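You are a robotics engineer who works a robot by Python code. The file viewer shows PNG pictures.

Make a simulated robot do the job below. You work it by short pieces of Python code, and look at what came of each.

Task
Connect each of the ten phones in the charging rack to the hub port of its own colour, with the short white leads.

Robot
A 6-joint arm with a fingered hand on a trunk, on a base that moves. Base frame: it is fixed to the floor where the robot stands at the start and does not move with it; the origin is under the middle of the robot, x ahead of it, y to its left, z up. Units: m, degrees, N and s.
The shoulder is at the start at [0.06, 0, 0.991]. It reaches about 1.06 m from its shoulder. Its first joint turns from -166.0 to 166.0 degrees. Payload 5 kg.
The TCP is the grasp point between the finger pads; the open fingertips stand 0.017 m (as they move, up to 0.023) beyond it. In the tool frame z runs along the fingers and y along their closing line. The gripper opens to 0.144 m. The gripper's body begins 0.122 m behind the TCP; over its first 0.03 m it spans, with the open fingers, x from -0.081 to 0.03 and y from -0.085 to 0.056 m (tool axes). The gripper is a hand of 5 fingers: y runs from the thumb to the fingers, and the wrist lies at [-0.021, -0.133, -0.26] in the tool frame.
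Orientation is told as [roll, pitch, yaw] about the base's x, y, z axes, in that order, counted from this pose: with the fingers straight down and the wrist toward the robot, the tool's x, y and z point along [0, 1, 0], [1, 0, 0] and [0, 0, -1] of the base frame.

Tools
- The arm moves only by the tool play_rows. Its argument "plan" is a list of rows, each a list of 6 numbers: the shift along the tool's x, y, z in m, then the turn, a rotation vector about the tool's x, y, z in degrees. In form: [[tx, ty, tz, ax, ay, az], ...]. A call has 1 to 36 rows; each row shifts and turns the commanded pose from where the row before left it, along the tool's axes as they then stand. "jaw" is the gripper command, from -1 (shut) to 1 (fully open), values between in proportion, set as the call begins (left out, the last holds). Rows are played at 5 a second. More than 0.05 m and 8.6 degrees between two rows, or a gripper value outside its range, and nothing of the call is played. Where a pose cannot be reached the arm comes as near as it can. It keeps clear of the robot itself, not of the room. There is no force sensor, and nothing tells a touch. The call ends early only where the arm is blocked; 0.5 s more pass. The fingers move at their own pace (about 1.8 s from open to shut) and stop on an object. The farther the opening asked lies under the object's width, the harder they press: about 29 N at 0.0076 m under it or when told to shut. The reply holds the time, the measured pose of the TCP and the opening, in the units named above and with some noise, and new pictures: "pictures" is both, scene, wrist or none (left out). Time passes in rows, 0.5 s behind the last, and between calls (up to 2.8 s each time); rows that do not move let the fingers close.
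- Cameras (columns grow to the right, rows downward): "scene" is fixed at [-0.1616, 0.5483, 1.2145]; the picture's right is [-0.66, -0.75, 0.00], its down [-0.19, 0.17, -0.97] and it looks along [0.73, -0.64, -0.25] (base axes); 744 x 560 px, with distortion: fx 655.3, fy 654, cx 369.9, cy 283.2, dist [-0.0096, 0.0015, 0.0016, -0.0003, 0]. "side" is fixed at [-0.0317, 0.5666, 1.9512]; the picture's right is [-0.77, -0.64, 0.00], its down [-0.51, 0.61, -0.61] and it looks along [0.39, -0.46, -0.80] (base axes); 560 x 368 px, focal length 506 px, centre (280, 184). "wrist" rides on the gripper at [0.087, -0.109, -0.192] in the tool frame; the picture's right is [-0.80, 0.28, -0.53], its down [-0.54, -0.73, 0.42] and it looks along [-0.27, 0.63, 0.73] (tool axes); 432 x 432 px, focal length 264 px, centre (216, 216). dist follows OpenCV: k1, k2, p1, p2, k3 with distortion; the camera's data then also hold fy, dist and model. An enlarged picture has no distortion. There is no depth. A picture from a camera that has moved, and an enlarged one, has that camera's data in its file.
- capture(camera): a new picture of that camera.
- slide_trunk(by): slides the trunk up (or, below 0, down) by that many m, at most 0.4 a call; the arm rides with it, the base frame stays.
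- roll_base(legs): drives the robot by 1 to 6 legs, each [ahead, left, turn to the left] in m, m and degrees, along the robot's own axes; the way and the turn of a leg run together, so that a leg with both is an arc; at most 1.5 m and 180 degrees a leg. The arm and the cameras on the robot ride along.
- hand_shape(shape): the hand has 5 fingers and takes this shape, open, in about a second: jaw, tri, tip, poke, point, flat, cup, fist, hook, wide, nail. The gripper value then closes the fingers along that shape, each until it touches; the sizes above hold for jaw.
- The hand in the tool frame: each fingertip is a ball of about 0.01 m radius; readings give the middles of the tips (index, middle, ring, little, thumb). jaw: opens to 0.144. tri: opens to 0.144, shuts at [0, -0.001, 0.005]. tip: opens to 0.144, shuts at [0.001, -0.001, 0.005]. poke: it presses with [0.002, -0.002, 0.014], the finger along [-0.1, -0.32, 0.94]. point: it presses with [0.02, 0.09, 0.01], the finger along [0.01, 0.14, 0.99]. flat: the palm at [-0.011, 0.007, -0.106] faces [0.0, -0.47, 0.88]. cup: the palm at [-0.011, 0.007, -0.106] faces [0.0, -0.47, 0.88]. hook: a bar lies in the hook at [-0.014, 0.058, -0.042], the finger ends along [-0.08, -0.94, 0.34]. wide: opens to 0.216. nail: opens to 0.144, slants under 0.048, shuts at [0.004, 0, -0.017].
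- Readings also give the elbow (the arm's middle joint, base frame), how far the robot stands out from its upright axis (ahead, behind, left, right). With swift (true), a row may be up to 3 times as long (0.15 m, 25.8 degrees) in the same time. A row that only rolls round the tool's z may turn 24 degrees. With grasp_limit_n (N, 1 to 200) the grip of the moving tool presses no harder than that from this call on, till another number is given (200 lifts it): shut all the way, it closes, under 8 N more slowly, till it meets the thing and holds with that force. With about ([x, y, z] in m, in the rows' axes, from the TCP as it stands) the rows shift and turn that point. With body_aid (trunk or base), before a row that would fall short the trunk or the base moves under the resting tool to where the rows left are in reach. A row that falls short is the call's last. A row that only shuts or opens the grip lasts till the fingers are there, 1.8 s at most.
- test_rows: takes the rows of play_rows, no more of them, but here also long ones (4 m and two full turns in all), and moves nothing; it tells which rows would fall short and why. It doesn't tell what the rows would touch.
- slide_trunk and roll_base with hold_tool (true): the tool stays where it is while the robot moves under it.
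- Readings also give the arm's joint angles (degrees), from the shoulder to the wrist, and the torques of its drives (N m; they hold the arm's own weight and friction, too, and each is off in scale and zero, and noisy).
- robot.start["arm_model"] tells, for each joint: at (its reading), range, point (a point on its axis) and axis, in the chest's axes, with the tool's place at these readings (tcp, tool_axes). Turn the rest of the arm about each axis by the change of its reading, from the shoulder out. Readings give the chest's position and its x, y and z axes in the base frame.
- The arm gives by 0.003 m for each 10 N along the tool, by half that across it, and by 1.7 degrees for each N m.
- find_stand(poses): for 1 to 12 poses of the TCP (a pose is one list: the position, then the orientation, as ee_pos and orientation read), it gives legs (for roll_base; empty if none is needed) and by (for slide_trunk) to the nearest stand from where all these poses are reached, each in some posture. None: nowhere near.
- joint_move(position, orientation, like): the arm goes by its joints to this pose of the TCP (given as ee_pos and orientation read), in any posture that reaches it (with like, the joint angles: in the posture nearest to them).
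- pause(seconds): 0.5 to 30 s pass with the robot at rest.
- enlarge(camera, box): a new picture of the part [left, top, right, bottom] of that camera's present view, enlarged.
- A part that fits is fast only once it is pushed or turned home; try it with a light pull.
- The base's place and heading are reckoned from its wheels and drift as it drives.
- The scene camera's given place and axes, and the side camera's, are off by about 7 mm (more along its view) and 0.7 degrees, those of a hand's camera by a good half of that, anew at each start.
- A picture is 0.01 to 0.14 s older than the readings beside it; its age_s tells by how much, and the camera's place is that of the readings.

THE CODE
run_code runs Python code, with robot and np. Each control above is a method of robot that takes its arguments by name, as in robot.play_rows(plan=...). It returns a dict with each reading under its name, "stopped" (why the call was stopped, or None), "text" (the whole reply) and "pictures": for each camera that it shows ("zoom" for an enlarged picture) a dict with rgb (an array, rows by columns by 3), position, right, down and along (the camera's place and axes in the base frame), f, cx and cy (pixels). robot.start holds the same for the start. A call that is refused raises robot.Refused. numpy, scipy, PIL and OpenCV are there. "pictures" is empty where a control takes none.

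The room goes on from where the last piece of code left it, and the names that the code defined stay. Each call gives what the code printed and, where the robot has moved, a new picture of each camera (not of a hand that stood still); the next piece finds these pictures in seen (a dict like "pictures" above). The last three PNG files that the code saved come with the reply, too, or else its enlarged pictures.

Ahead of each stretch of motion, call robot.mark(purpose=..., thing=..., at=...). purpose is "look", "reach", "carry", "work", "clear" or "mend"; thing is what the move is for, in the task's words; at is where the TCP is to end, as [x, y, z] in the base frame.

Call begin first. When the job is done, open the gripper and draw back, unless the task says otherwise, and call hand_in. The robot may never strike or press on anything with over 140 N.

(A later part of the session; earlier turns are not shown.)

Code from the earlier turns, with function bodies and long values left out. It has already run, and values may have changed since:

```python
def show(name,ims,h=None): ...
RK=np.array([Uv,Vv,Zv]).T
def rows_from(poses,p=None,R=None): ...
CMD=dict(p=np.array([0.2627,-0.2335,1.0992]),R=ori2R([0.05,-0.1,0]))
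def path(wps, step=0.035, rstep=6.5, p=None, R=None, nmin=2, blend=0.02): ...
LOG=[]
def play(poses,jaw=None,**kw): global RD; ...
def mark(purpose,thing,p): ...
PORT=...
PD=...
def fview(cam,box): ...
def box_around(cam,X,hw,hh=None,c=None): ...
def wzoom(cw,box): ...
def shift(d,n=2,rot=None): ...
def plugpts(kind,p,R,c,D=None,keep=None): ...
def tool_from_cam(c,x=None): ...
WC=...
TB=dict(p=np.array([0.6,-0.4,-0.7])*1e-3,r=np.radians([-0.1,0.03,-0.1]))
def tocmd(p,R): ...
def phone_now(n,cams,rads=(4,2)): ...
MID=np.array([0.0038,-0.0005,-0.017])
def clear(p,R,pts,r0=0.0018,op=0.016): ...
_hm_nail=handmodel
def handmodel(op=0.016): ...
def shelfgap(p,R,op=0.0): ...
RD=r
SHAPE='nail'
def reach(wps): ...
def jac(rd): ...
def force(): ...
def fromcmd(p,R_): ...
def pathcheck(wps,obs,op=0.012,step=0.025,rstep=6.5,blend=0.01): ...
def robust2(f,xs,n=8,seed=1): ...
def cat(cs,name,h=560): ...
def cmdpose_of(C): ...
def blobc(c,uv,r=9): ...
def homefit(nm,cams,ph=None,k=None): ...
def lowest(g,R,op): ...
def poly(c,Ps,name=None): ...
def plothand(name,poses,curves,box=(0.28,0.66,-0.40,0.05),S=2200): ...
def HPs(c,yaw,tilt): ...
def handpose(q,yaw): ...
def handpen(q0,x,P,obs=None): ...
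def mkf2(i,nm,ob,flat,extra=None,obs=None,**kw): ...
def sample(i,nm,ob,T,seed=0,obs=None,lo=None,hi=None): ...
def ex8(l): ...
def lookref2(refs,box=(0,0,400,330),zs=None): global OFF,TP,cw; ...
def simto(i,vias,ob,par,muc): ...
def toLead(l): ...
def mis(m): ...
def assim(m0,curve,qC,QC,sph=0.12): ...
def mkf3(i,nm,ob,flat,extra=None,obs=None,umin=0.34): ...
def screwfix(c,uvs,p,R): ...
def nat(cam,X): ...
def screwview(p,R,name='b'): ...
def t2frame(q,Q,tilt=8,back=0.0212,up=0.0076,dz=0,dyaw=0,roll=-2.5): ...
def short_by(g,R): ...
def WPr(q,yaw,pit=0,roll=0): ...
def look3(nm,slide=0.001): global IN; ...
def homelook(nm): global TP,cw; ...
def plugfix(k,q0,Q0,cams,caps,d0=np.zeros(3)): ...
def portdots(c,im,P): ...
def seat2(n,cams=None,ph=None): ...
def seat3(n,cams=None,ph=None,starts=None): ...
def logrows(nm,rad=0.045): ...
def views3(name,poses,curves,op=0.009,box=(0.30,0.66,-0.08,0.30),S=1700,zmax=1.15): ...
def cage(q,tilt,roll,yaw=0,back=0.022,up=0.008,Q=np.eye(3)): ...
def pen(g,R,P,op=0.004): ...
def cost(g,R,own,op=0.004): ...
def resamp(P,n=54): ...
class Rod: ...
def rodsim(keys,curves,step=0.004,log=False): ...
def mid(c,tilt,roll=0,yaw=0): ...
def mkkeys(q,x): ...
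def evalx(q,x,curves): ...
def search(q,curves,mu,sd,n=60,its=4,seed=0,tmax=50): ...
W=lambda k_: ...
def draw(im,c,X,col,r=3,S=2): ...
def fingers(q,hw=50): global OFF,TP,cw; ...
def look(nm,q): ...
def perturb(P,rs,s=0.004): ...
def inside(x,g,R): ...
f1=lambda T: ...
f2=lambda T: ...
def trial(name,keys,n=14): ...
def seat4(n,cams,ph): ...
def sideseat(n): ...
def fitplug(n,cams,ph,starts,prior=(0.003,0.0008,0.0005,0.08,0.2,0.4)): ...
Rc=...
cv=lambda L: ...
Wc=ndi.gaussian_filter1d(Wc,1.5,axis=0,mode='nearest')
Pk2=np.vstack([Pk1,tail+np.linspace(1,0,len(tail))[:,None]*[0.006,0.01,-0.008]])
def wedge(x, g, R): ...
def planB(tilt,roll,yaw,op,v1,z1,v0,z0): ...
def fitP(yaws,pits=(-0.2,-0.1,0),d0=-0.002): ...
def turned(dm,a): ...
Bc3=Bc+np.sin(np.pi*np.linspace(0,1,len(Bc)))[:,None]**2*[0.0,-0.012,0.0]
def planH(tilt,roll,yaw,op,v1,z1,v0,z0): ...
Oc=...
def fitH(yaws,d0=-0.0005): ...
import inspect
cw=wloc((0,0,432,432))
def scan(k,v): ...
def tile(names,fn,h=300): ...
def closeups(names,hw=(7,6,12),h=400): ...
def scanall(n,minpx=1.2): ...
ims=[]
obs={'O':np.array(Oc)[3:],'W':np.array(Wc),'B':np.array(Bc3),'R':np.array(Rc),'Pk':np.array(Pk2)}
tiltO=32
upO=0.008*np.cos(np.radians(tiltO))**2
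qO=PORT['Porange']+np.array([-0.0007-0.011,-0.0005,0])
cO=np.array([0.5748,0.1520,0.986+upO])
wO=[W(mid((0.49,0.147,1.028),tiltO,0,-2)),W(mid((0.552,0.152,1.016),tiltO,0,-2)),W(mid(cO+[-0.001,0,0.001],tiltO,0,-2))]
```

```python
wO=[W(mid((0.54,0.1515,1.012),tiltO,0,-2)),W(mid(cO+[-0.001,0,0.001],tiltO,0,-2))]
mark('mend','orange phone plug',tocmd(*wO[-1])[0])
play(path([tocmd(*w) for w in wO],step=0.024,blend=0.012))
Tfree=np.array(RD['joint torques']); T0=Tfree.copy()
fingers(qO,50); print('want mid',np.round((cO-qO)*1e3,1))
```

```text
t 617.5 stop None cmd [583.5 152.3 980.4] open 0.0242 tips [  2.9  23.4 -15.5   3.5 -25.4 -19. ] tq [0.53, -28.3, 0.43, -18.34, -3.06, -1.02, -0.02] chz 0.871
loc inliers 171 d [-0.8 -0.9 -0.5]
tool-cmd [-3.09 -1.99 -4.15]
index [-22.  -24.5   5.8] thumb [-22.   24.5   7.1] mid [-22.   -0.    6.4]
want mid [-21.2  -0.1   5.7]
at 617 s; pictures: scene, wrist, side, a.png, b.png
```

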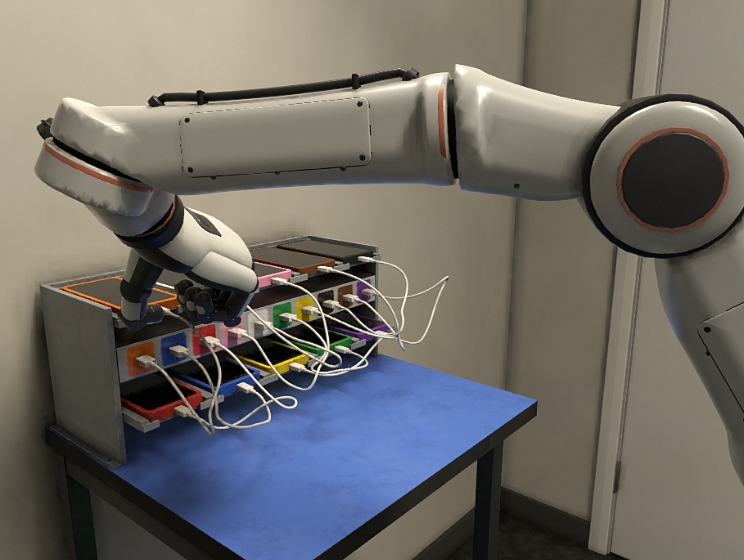

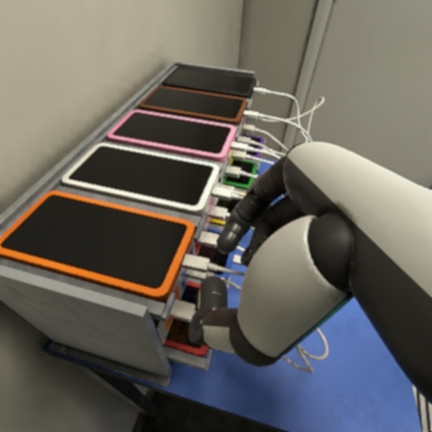

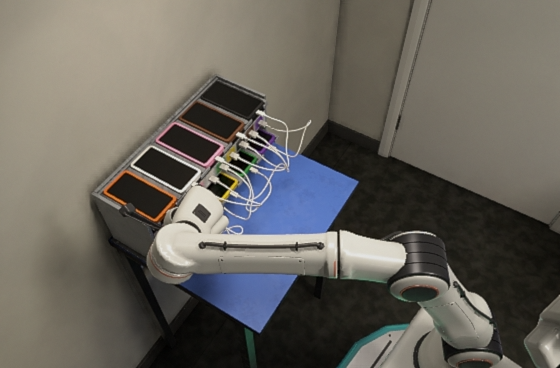

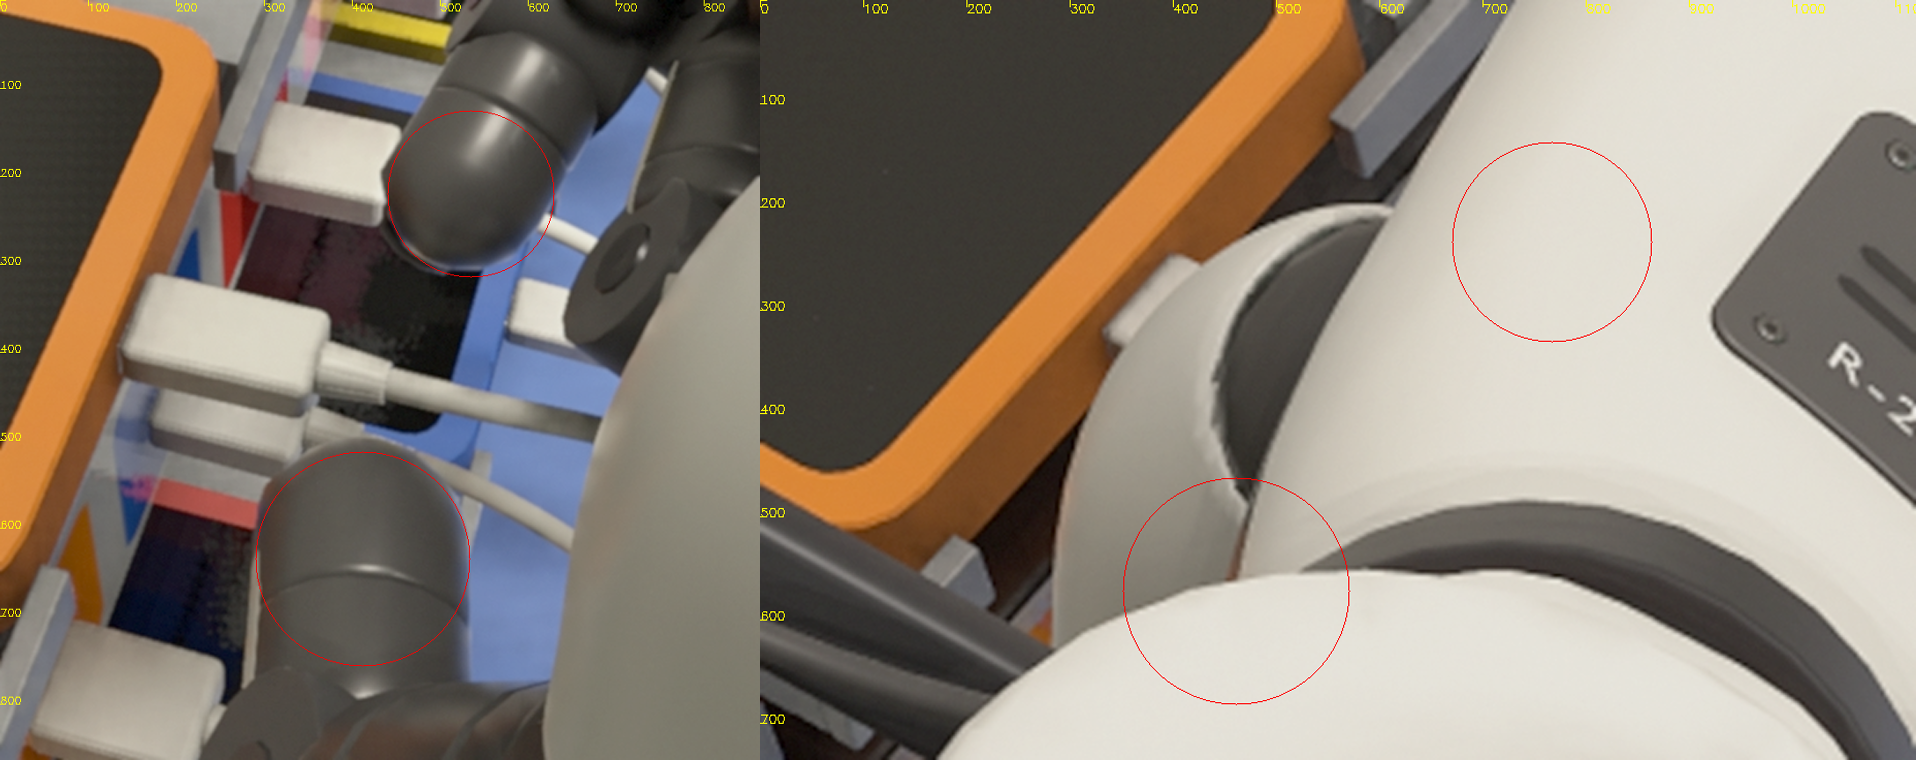

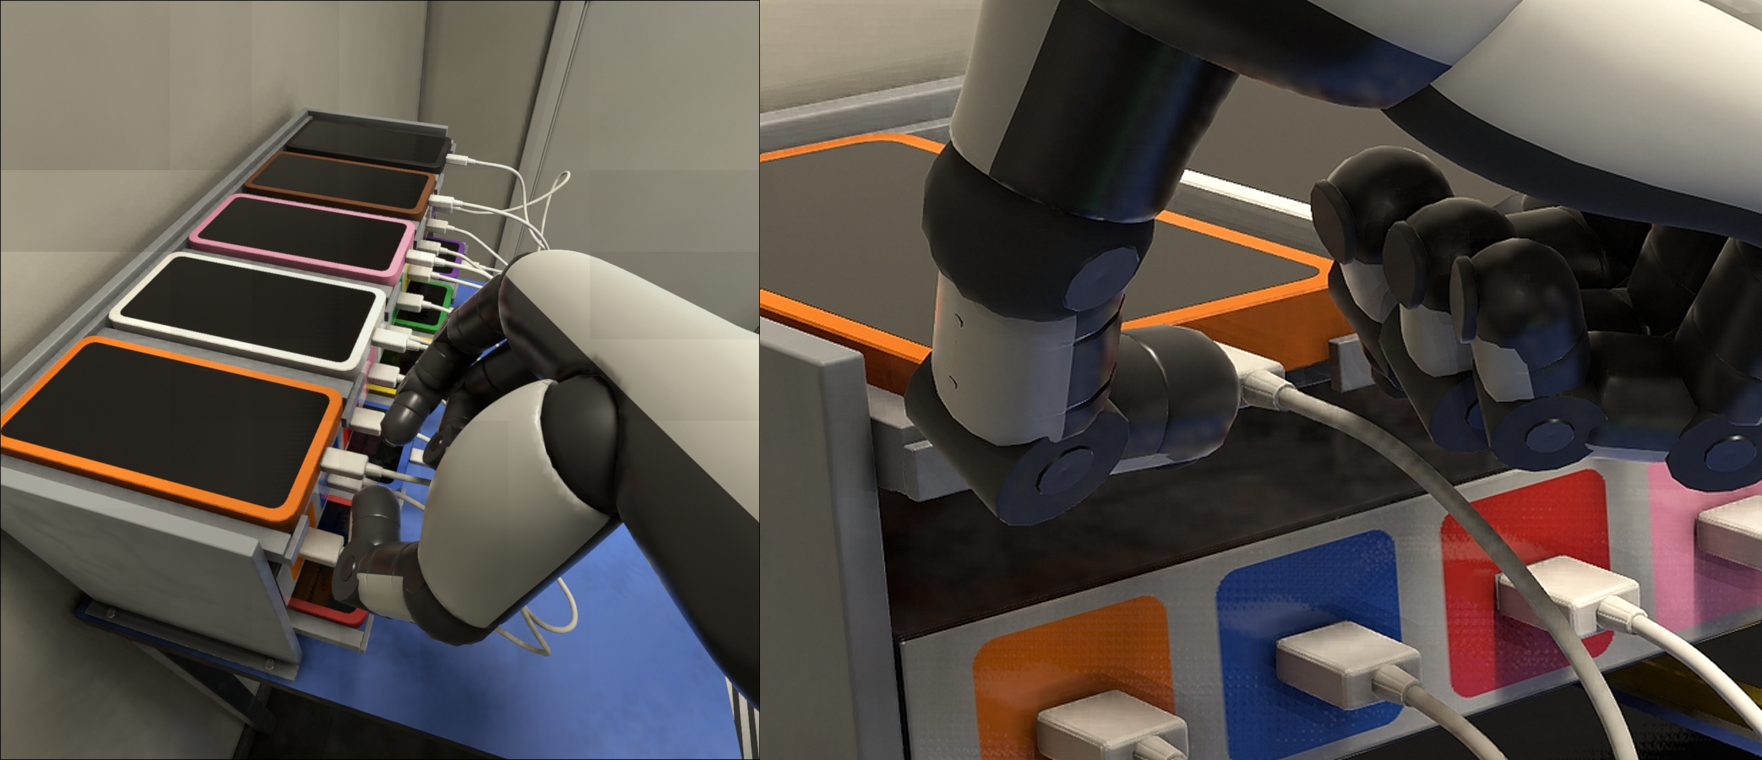

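```python
for n in ['Horange','Hblue','Hred','Hpink','Hwhite','Hgreen','Hyellow','Hblack','Hbrown','Hpurple','Ppink','Pbrown','Pblack','Pyellow','Pgreen','Ppurple']:
    try: ims[n]=seat3(n)
    except Exception as e: print(n,'err',e)
tile(['Hwhite','Hgreen','Hyellow','Hblack','Hbrown','Hpurple'],'a',280); tile(['Ppink','Pbrown','Pblack','Pyellow','Pgreen','Ppurple'],'b',280)
def gapO():
    z=wzoom(cw,box_around('wrist',PORT['Porange']-[0.012,0,0],24))
    ph=phone_now('Porange',[wzoom(cw,box_around('wrist',PORT['Porange']+[0.01,0,0],70)),fview('side',box_around('side',PORT['Porange']+[0.02,0,0],40))]); print('phone',np.round(ph*[1e3,1e3,57.3],2))
    q2,Q2,im=fitplug('Porange',[z],ph,[[0,0,0,r,p,y] for r in (0,0.06) for p in (-0.04,0.02) for y in (-0.03,0.03)],prior=(0.003,0.0002,0.00003,0.06,0.04,0.4))
    return z,im[0]
zO0,im0=gapO(); show('c',[im0],700)
```

```text
Horange front - port [ 0.22  0.11 -0.12] [ 0.4 -1.1 -0.1] phone [0. 0. 0.] 60
Horange err list indices must be integers or slices, not str
Hblue front - port [-1.25  0.98  0.36] [ 1.8 -2.   0.1] phone [0. 0. 0.] 60
Hblue err list indices must be integers or slices, not str
Hred front - port [-0.21 -0.02 -0.15] [ 0.1 -2.   2.7] phone [0. 0. 0.] 44
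Hred err list indices must be integers or slices, not str
Hpink front - port [ 6.23 -4.75 -2.6 ] [-0.9  1.3 -2.4] phone [0. 0. 0.] 54
Hpink err list indices must be integers or slices, not str
Hwhite front - port [0.05 0.41 0.05] [1.3 0.2 0.3] phone [0. 0. 0.] 73
Hwhite err list indices must be integers or slices, not str
Hgreen front - port [-0.24  0.05 -0.01] [0.2 0.1 1.9] phone [0. 0. 0.] 77
Hgreen err list indices must be integers or slices, not str
Hyellow front - port [-0.07  0.29  0.12] [-0.4  1.1  0.3] phone [0. 0. 0.] 96
Hyellow err list indices must be integers or slices, not str
Hblack front - port [ 0.    0.03 -0.01] [ 2.  -0.3 -0. ] phone [0. 0. 0.] 75
Hblack err list indices must be integers or slices, not str
Hbrown front - port [-0.25  0.32  0.06] [ 1.5  0.1 -1. ] phone [0. 0. 0.] 97
Hbrown err list indices must be integers or slices, not str
Hpurple front - port [ 0.05 -0.12 -0.09] [ 1.6 -1.6  0.4] phone [0. 0. 0.] 66
Hpurple err list indices must be integers or slices, not str
Ppink front - port [ 0.32 -0.15 -0.13] [ 4.8 -0.7 -0.3] phone [-0.8  -0.43  0.03] 99
Ppink err list indices must be integers or slices, not str
Pbrown front - port [ 0.34 -0.39 -0.01] [ 4.5  2.  -0.8] phone [-0.74  0.62 -0.16] 83
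Pbrown err list indices must be integers or slices, not str
Pblack front - port [ 0.52 -0.21 -0.06] [ 5.5  0.4 -0.2] phone [-0.84  0.72  0.01] 79
Pblack err list indices must be integers or slices, not str
Pyellow front - port [ 0.39  0.22 -0.03] [-0.8  0.2 -0.2] phone [-0.76  0.67 -0.04] 95
Pyellow err list indices must be integers or slices, not str
Pgreen front - port [ 0.41 -0.03 -0.17] [ 3.8  0.2 -0.5] phone [-0.77  0.46  0.02] 87
Pgreen err list indices must be integers or slices, not str
Ppurple front - port [ 0.46 -0.08 -0.23] [ 2.  -0.8  1.7] phone [-0.8   0.23 -0.07] 59
Ppurple err list indices must be integers or slices, not str
Traceback (most recent call last):
  File "code573", line 4, in <module>
    tile(['Hwhite','Hgreen','Hyellow','Hblack','Hbrown','Hpurple'],'a',280); tile(['Ppink','Pbrown','Pblack','Pyellow','Pgreen','Ppurple'],'b',280)
    ~~~~^^^^^^^^^^^^^^^^^^^^^^^^^^^^^^^^^^^^^^^^^^^^^^^^^^^^^^^^^^^^^^^^^^^
  File "code564", line 8, in tile
    rows=[np.hstack([cv2.resize(i,(int(i.shape[1]*h/i.shape[0]),h)) for i in ims[n]]) for n in names]
                                                                             ~~~^^^
TypeError: list indices must be integers or slices, not str
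at 617 s; pictures: 5779_zoom.png, 5780_zoom.png, 5781_zoom.png
```

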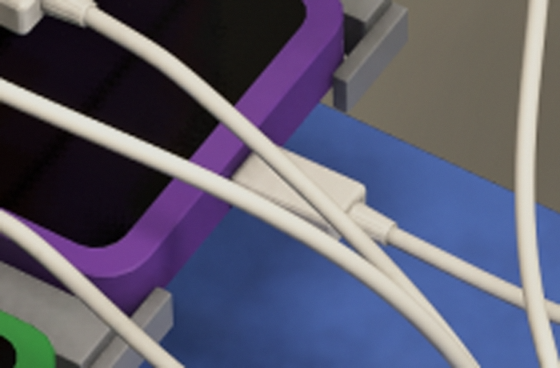

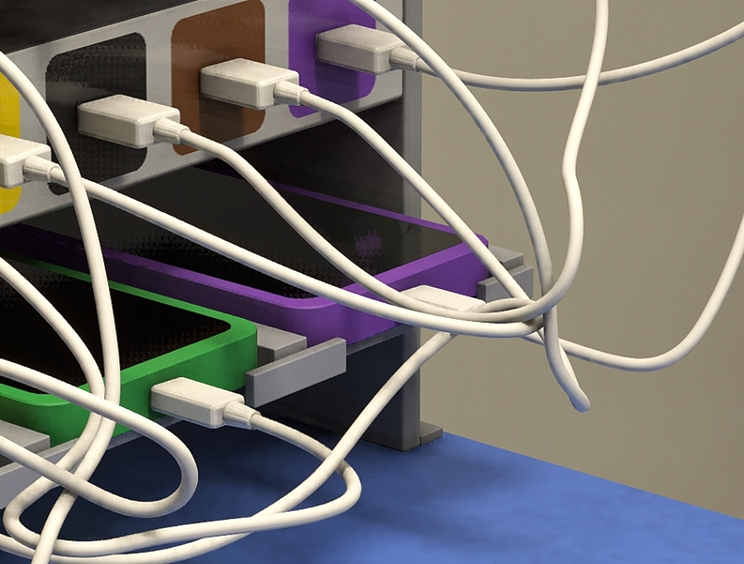

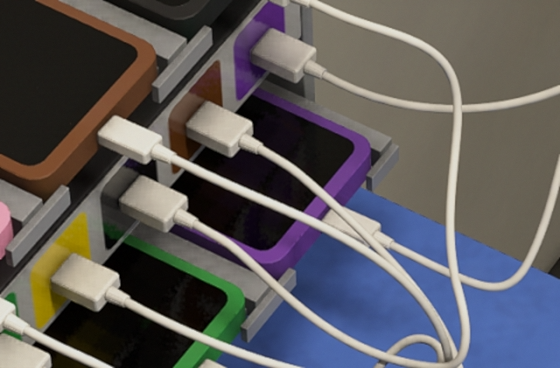

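```python
def gapO():
    z=wzoom(cw,box_around('wrist',PORT['Porange']-[0.012,0,0],24))
    ph=phone_now('Porange',[wzoom(cw,box_around('wrist',PORT['Porange']+[0.01,0,0],70)),fview('side',box_around('side',PORT['Porange']+[0.02,0,0],40))]); print('phone',np.round(ph*[1e3,1e3,57.3],2))
    q2,Q2,im=fitplug('Porange',[z],ph,[[0,0,0,r,p,y] for r in (0,0.06) for p in (-0.04,0.02) for y in (-0.03,0.03)],prior=(0.003,0.0002,0.00003,0.06,0.04,0.4))
    return z,im[0]
zO0,im0=gapO()
mark('mend','orange phone plug',CMD['p']+RK@np.array([0,0,-0.0022]))
play(shift([-0.0003,0,-0.0022],2)+[shift([-0.0003,0,-0.0022],2)[-1]]*2,jaw=-1,grasp_limit_n=10)
print(force()); fingers(qO,40); zO1,im1=gapO(); show('c',[im0,im1],760)
```

```text
phone [-0.65 -0.3   0.08]
Porange front - port [ 0.5   0.13 -0.01] [ 3.7 -4.6  3.9] q [596.6 151.7 985.1] 36
t 618.7 stop None cmd [583.2 152.3 978.2] open 0.0 tips [  4.3  10.4 -13.3   2.6 -13.8 -17.2] tq [1.05, -28.73, 0.23, -17.16, -2.99, -1.34, 0.02] chz 0.871
0.5
loc inliers 152 d [ 0.8 -1.2 -0.3]
tool-cmd [-3.56 -2.36 -4.19]
index [-20.  -11.9   1.9] thumb [-22.8  12.4   3.3] mid [-21.4   0.2   2.6]
phone [-0.65 -0.31  0.08]
Porange front - port [ 0.46  0.12 -0.  ] [ 0.7 -3.9  4.1] q [596.6 151.6 985.3] 31
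at 619 s; pictures: scene, wrist, side, a.png, b.png, c.png
```

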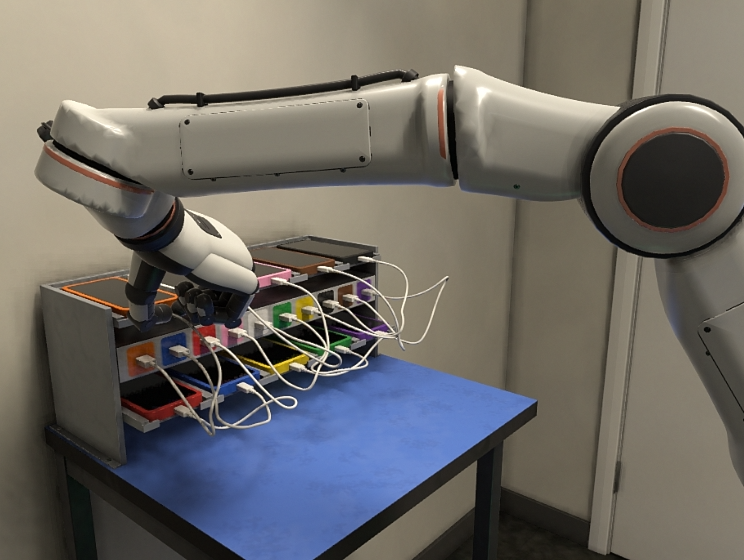

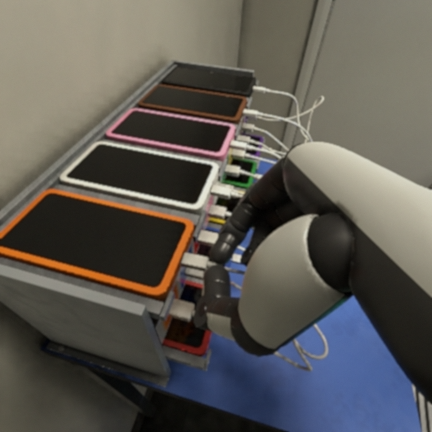

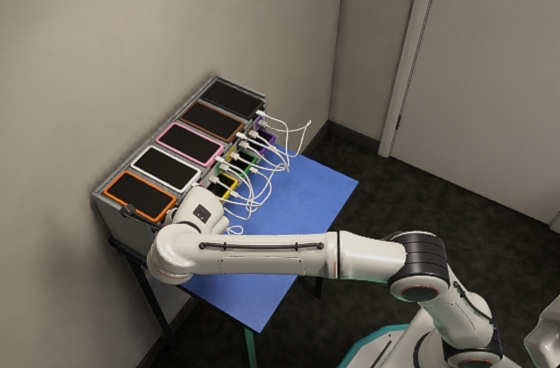

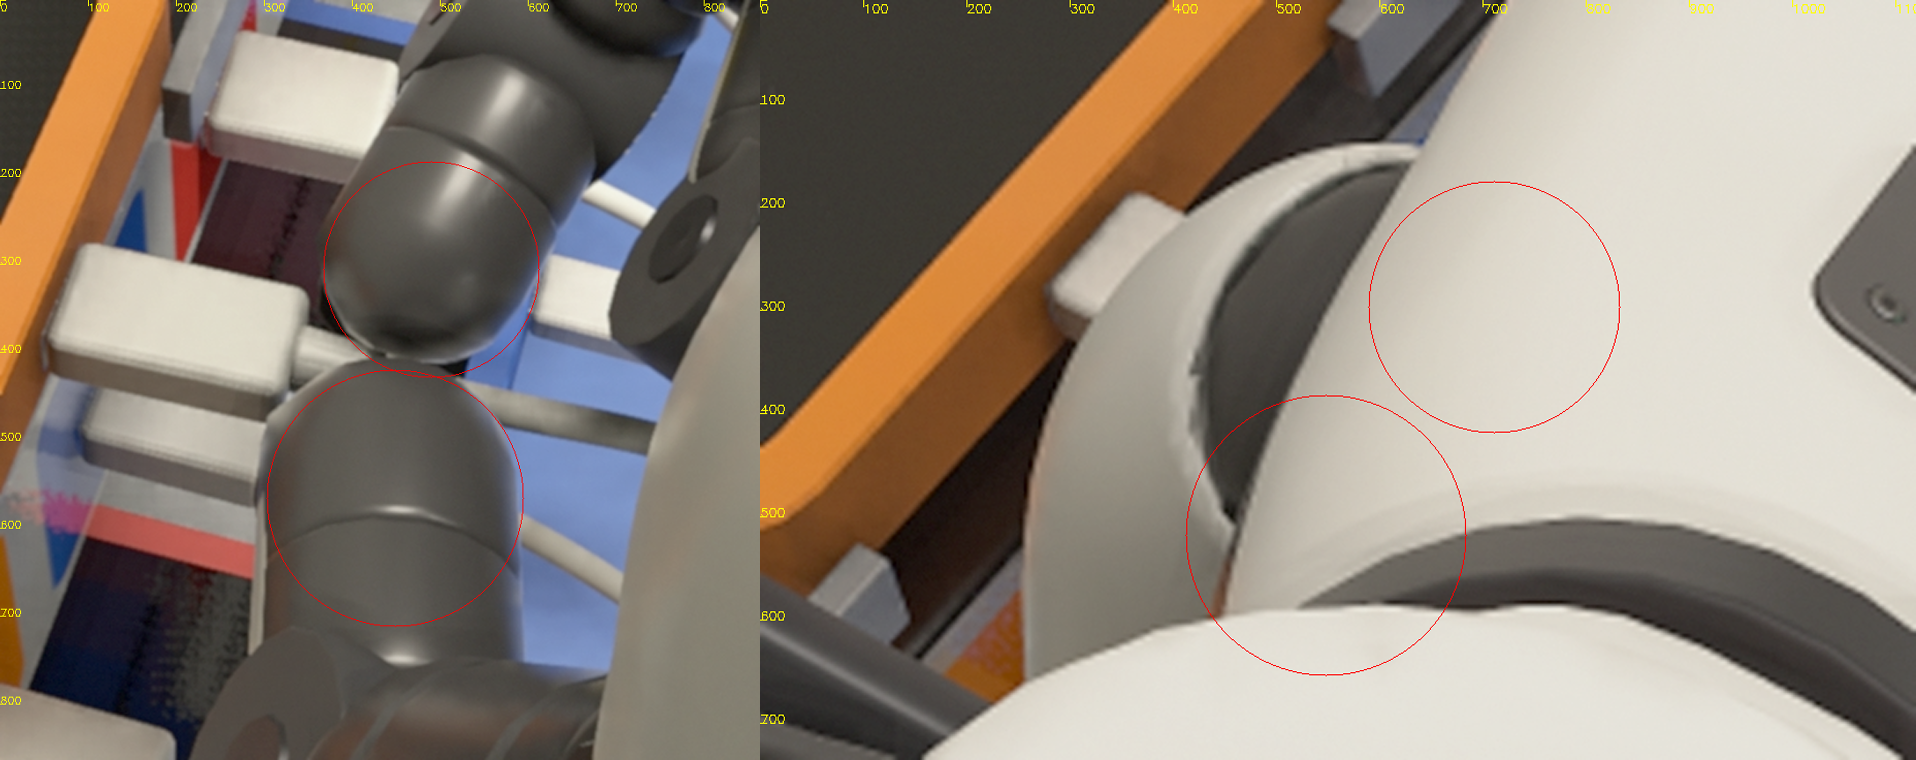

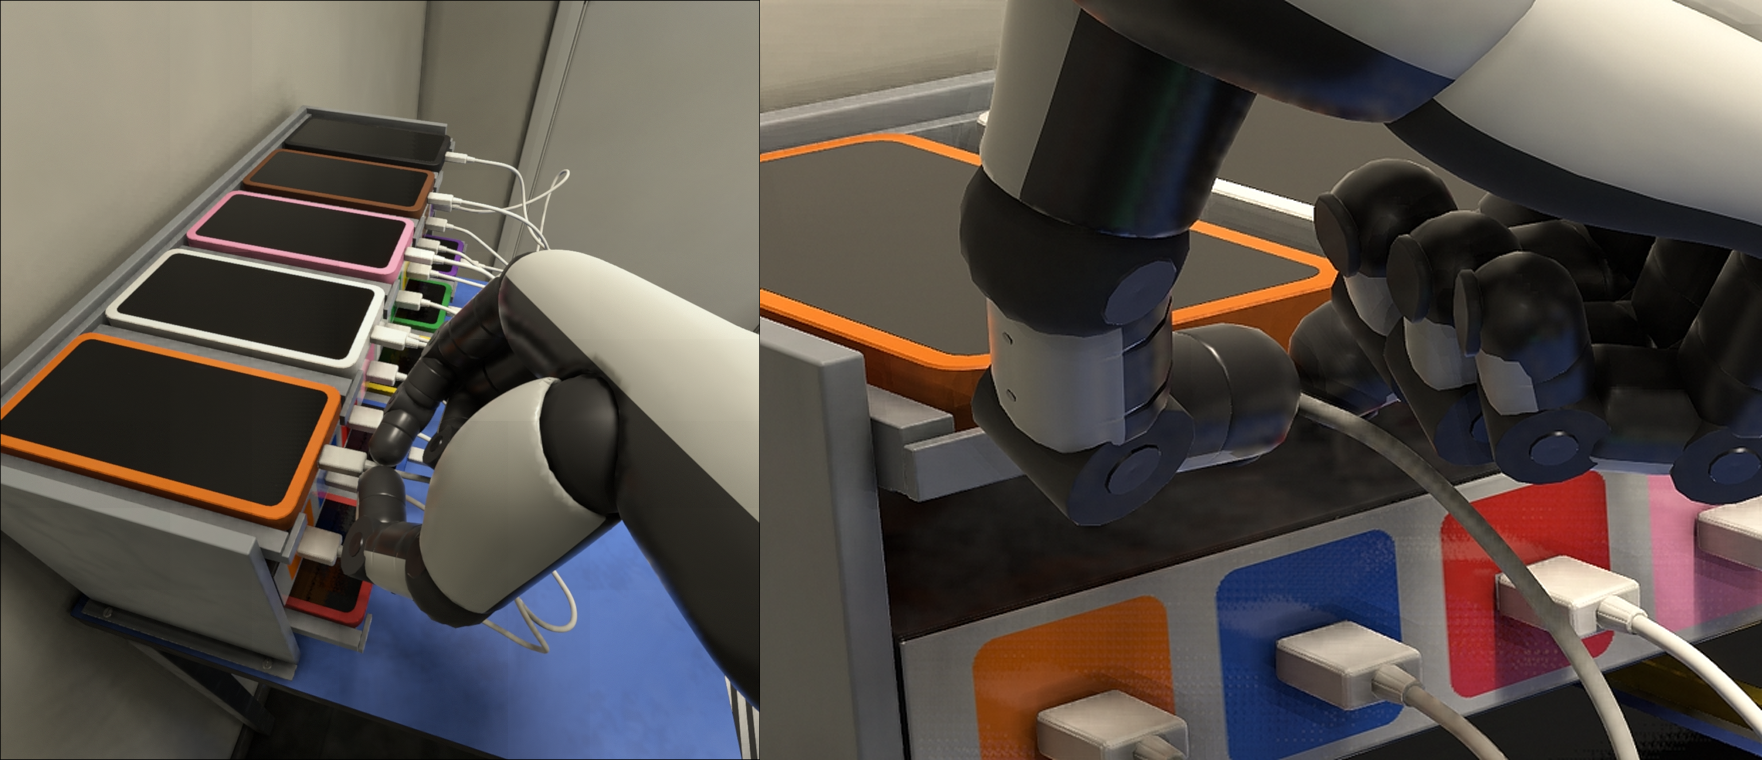

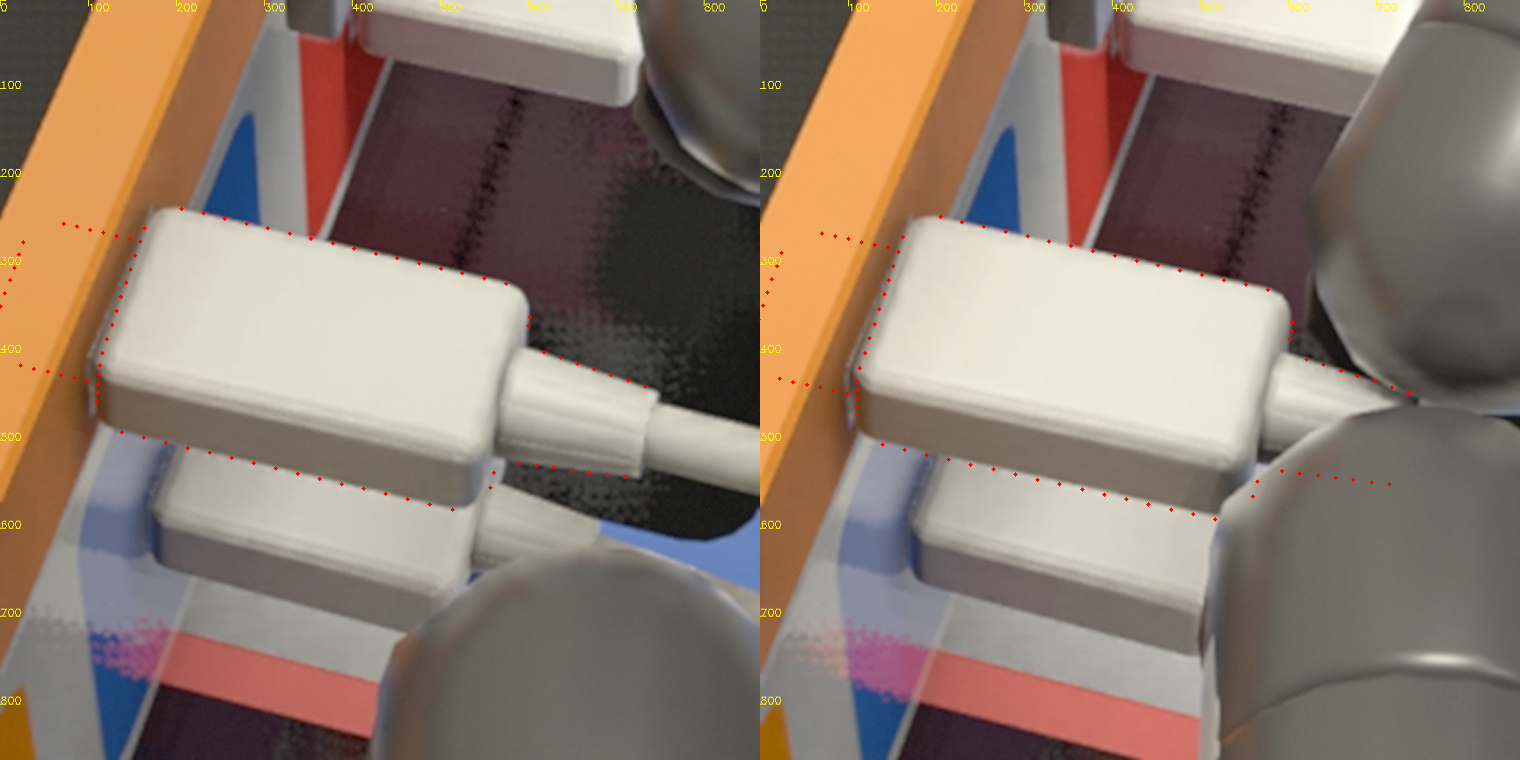

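```python
mark('work','orange phone plug',CMD['p']+RK@np.array([-0.003,0,0]))
play(shift([-0.003,0,0],3))
print(force()); fingers(qO,40); zO2,im2=gapO(); show('c',[im1,im2],760)
```

```text
t 619.8 stop None cmd [580.2 152.3 978.2] open 0.0 tips [  5.2   6.8 -16.    2.7 -13.7 -18.4] tq [0.24, -27.31, 0.39, -17.46, -2.62, -0.34, -0.2] chz 0.8701
-3.8
loc inliers 172 d [ 1.4 -0.4  0.5]
tool-cmd [-2.87 -2.78 -4.5 ]
index [-22.8  -8.7   4.2] thumb [-25.6  11.9   4.1] mid [-24.2   1.6   4.2]
phone [-0.66 -0.33  0.1 ]
Porange front - port [ 0.28  0.22 -0.  ] [-1.6 -1.9  0.7] q [596.3 152.4 985.7] 31
at 620 s; pictures: scene, wrist, side, a.png, b.png, c.png
```

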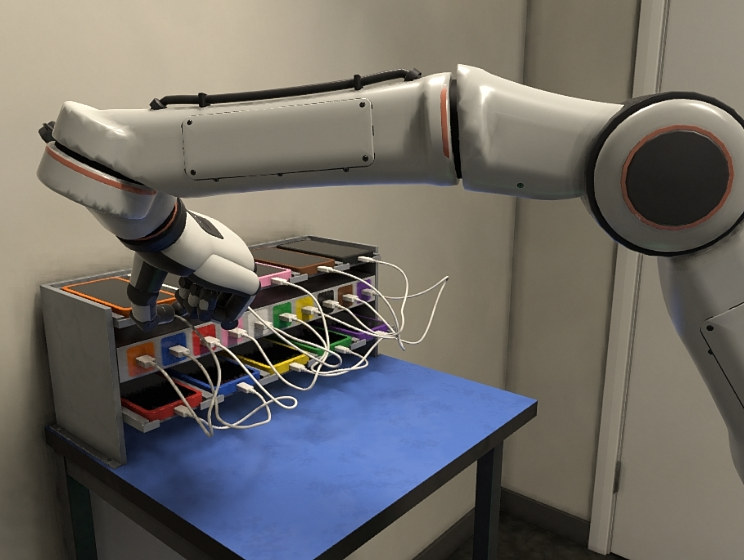

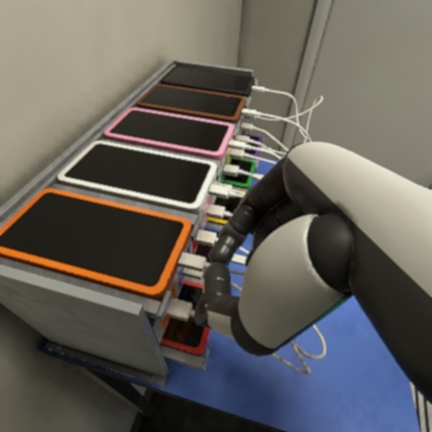

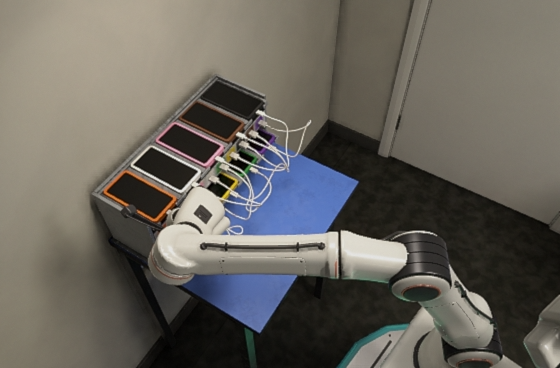

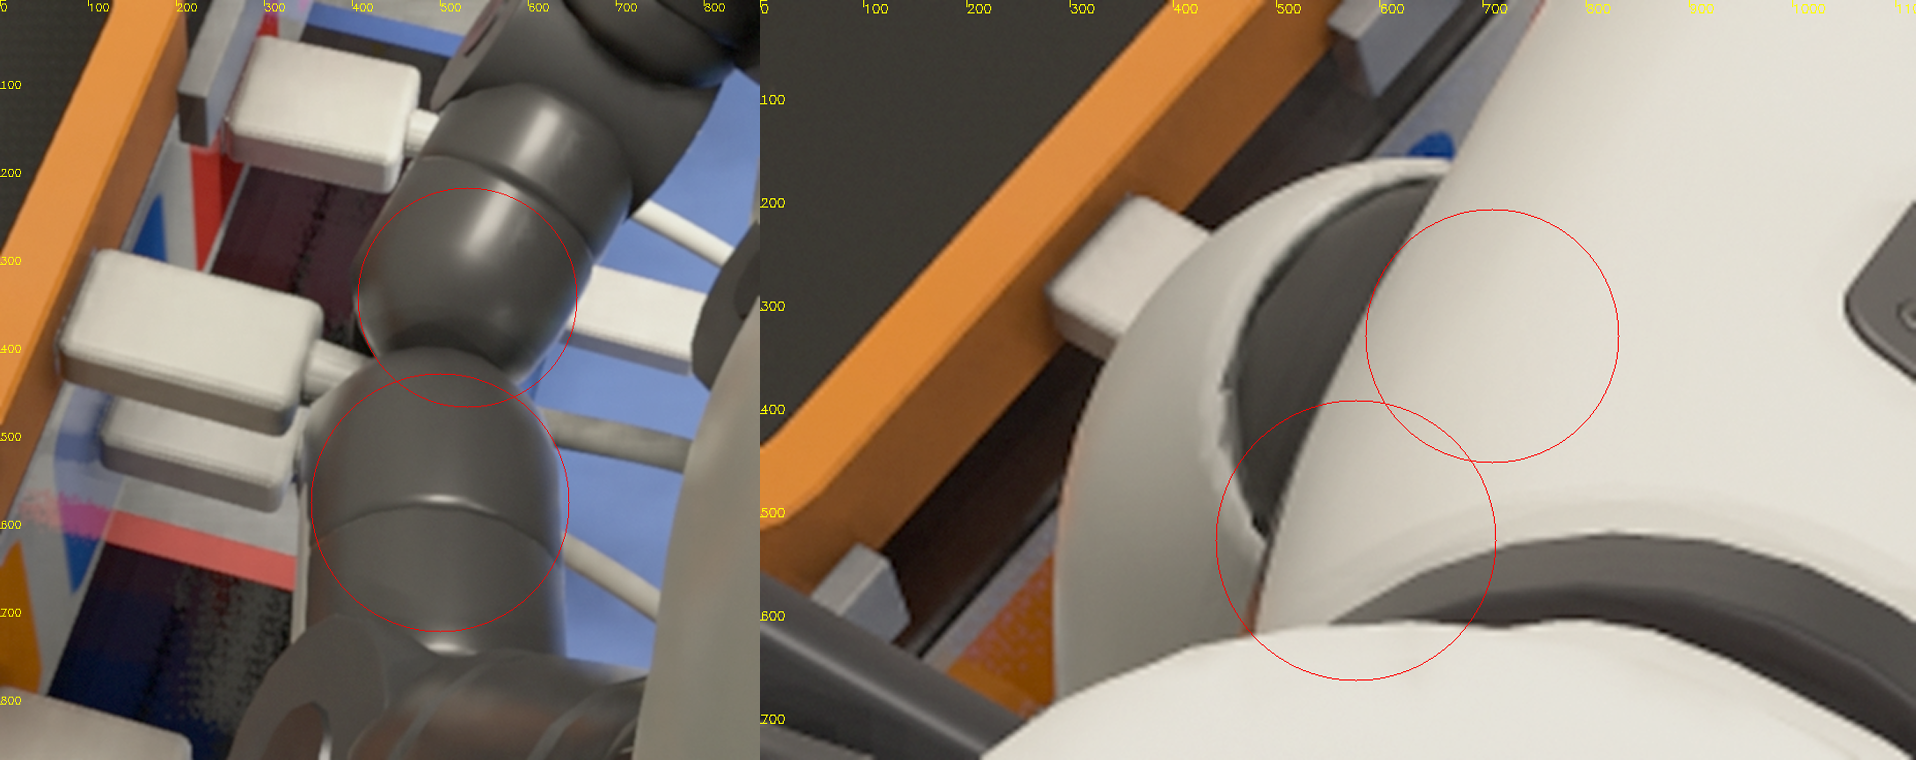

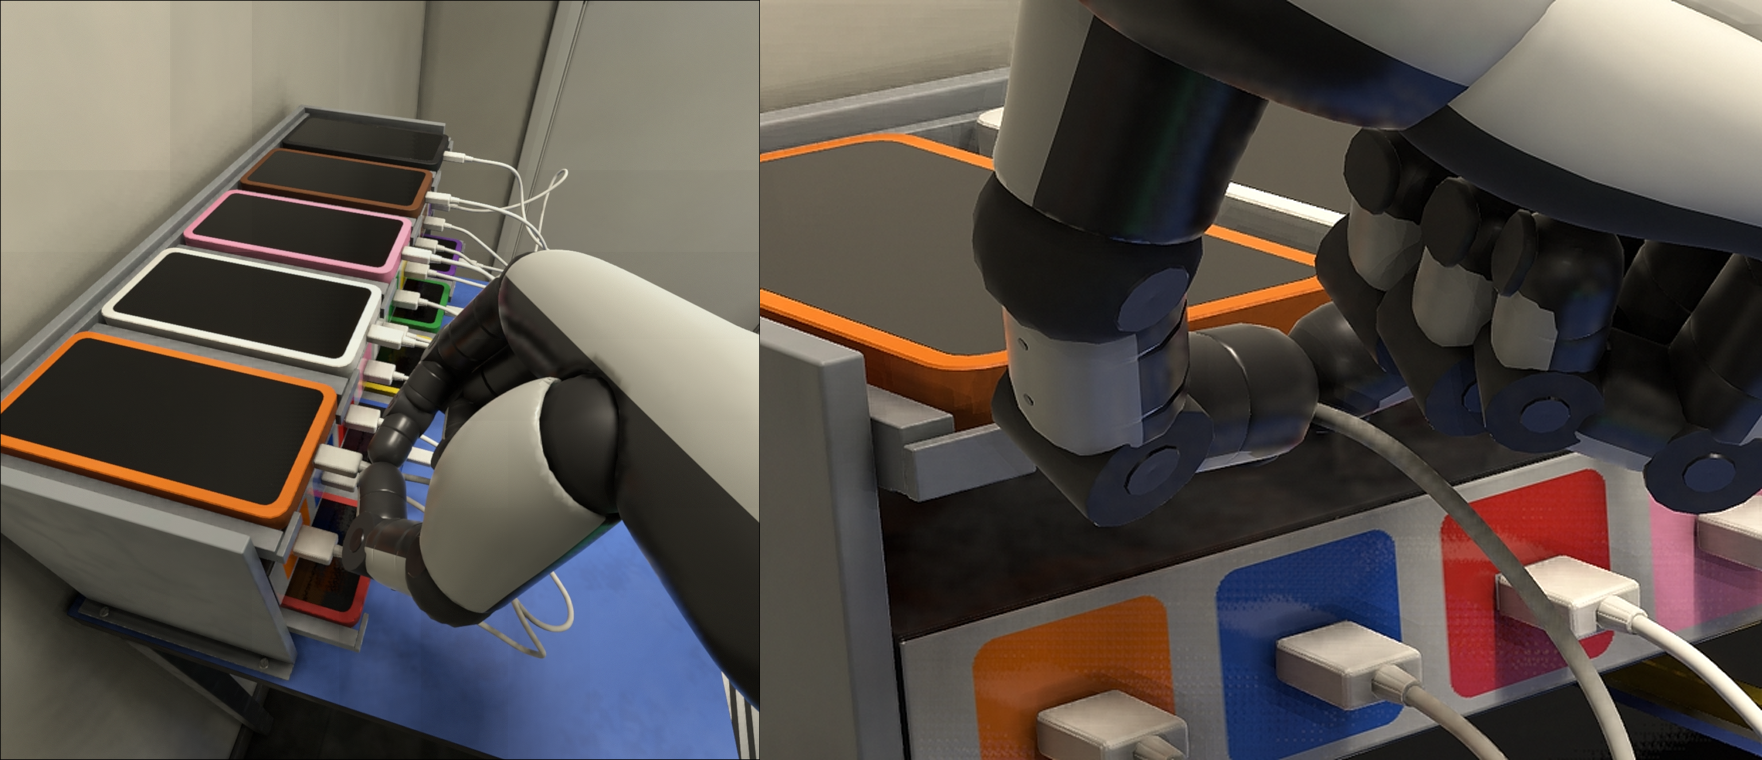

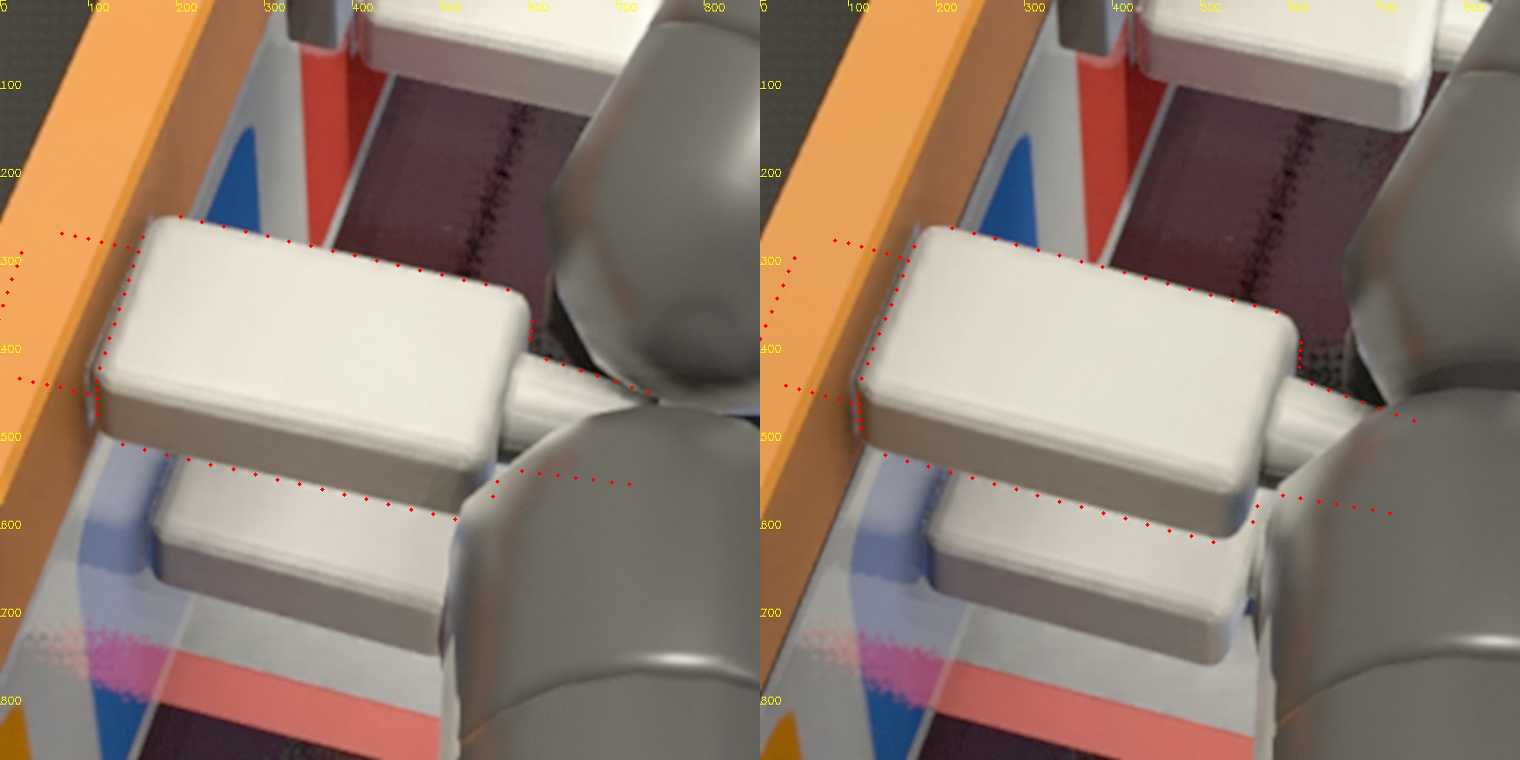

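```python
mark('work','orange phone plug',CMD['p']+RK@np.array([0.0125,-0.0003,0]))
play(shift([0.0125,-0.0003,0],5))
print(force()); fingers(qO,40); zO3,im3=gapO(); show('c',[im2,im3],760)
```

```text
t 621.0 stop None cmd [592.8 152.  978.1] open 0.0 tips [  4.6   6.6 -16.9   3.  -13.  -18.7] tq [3.39, -26.22, -0.54, -22.17, -5.19, -5.47, 0.5] chz 0.8712
22.6
loc inliers 171 d [-0.5 -0.2 -0.7]
tool-cmd [-11.93  -1.62  -3.55]
index [-20.5  -7.5   5.6] thumb [-22.2  12.1   5.5] mid [-21.3   2.3   5.5]
phone [ 0.51 -0.22  0.11]
Porange front - port [ 0.69  0.26 -0.  ] [-0.1  0.5  0.3] q [597.9 152.6 986.1] 23
at 621 s; pictures: scene, wrist, side, a.png, b.png, c.png
```

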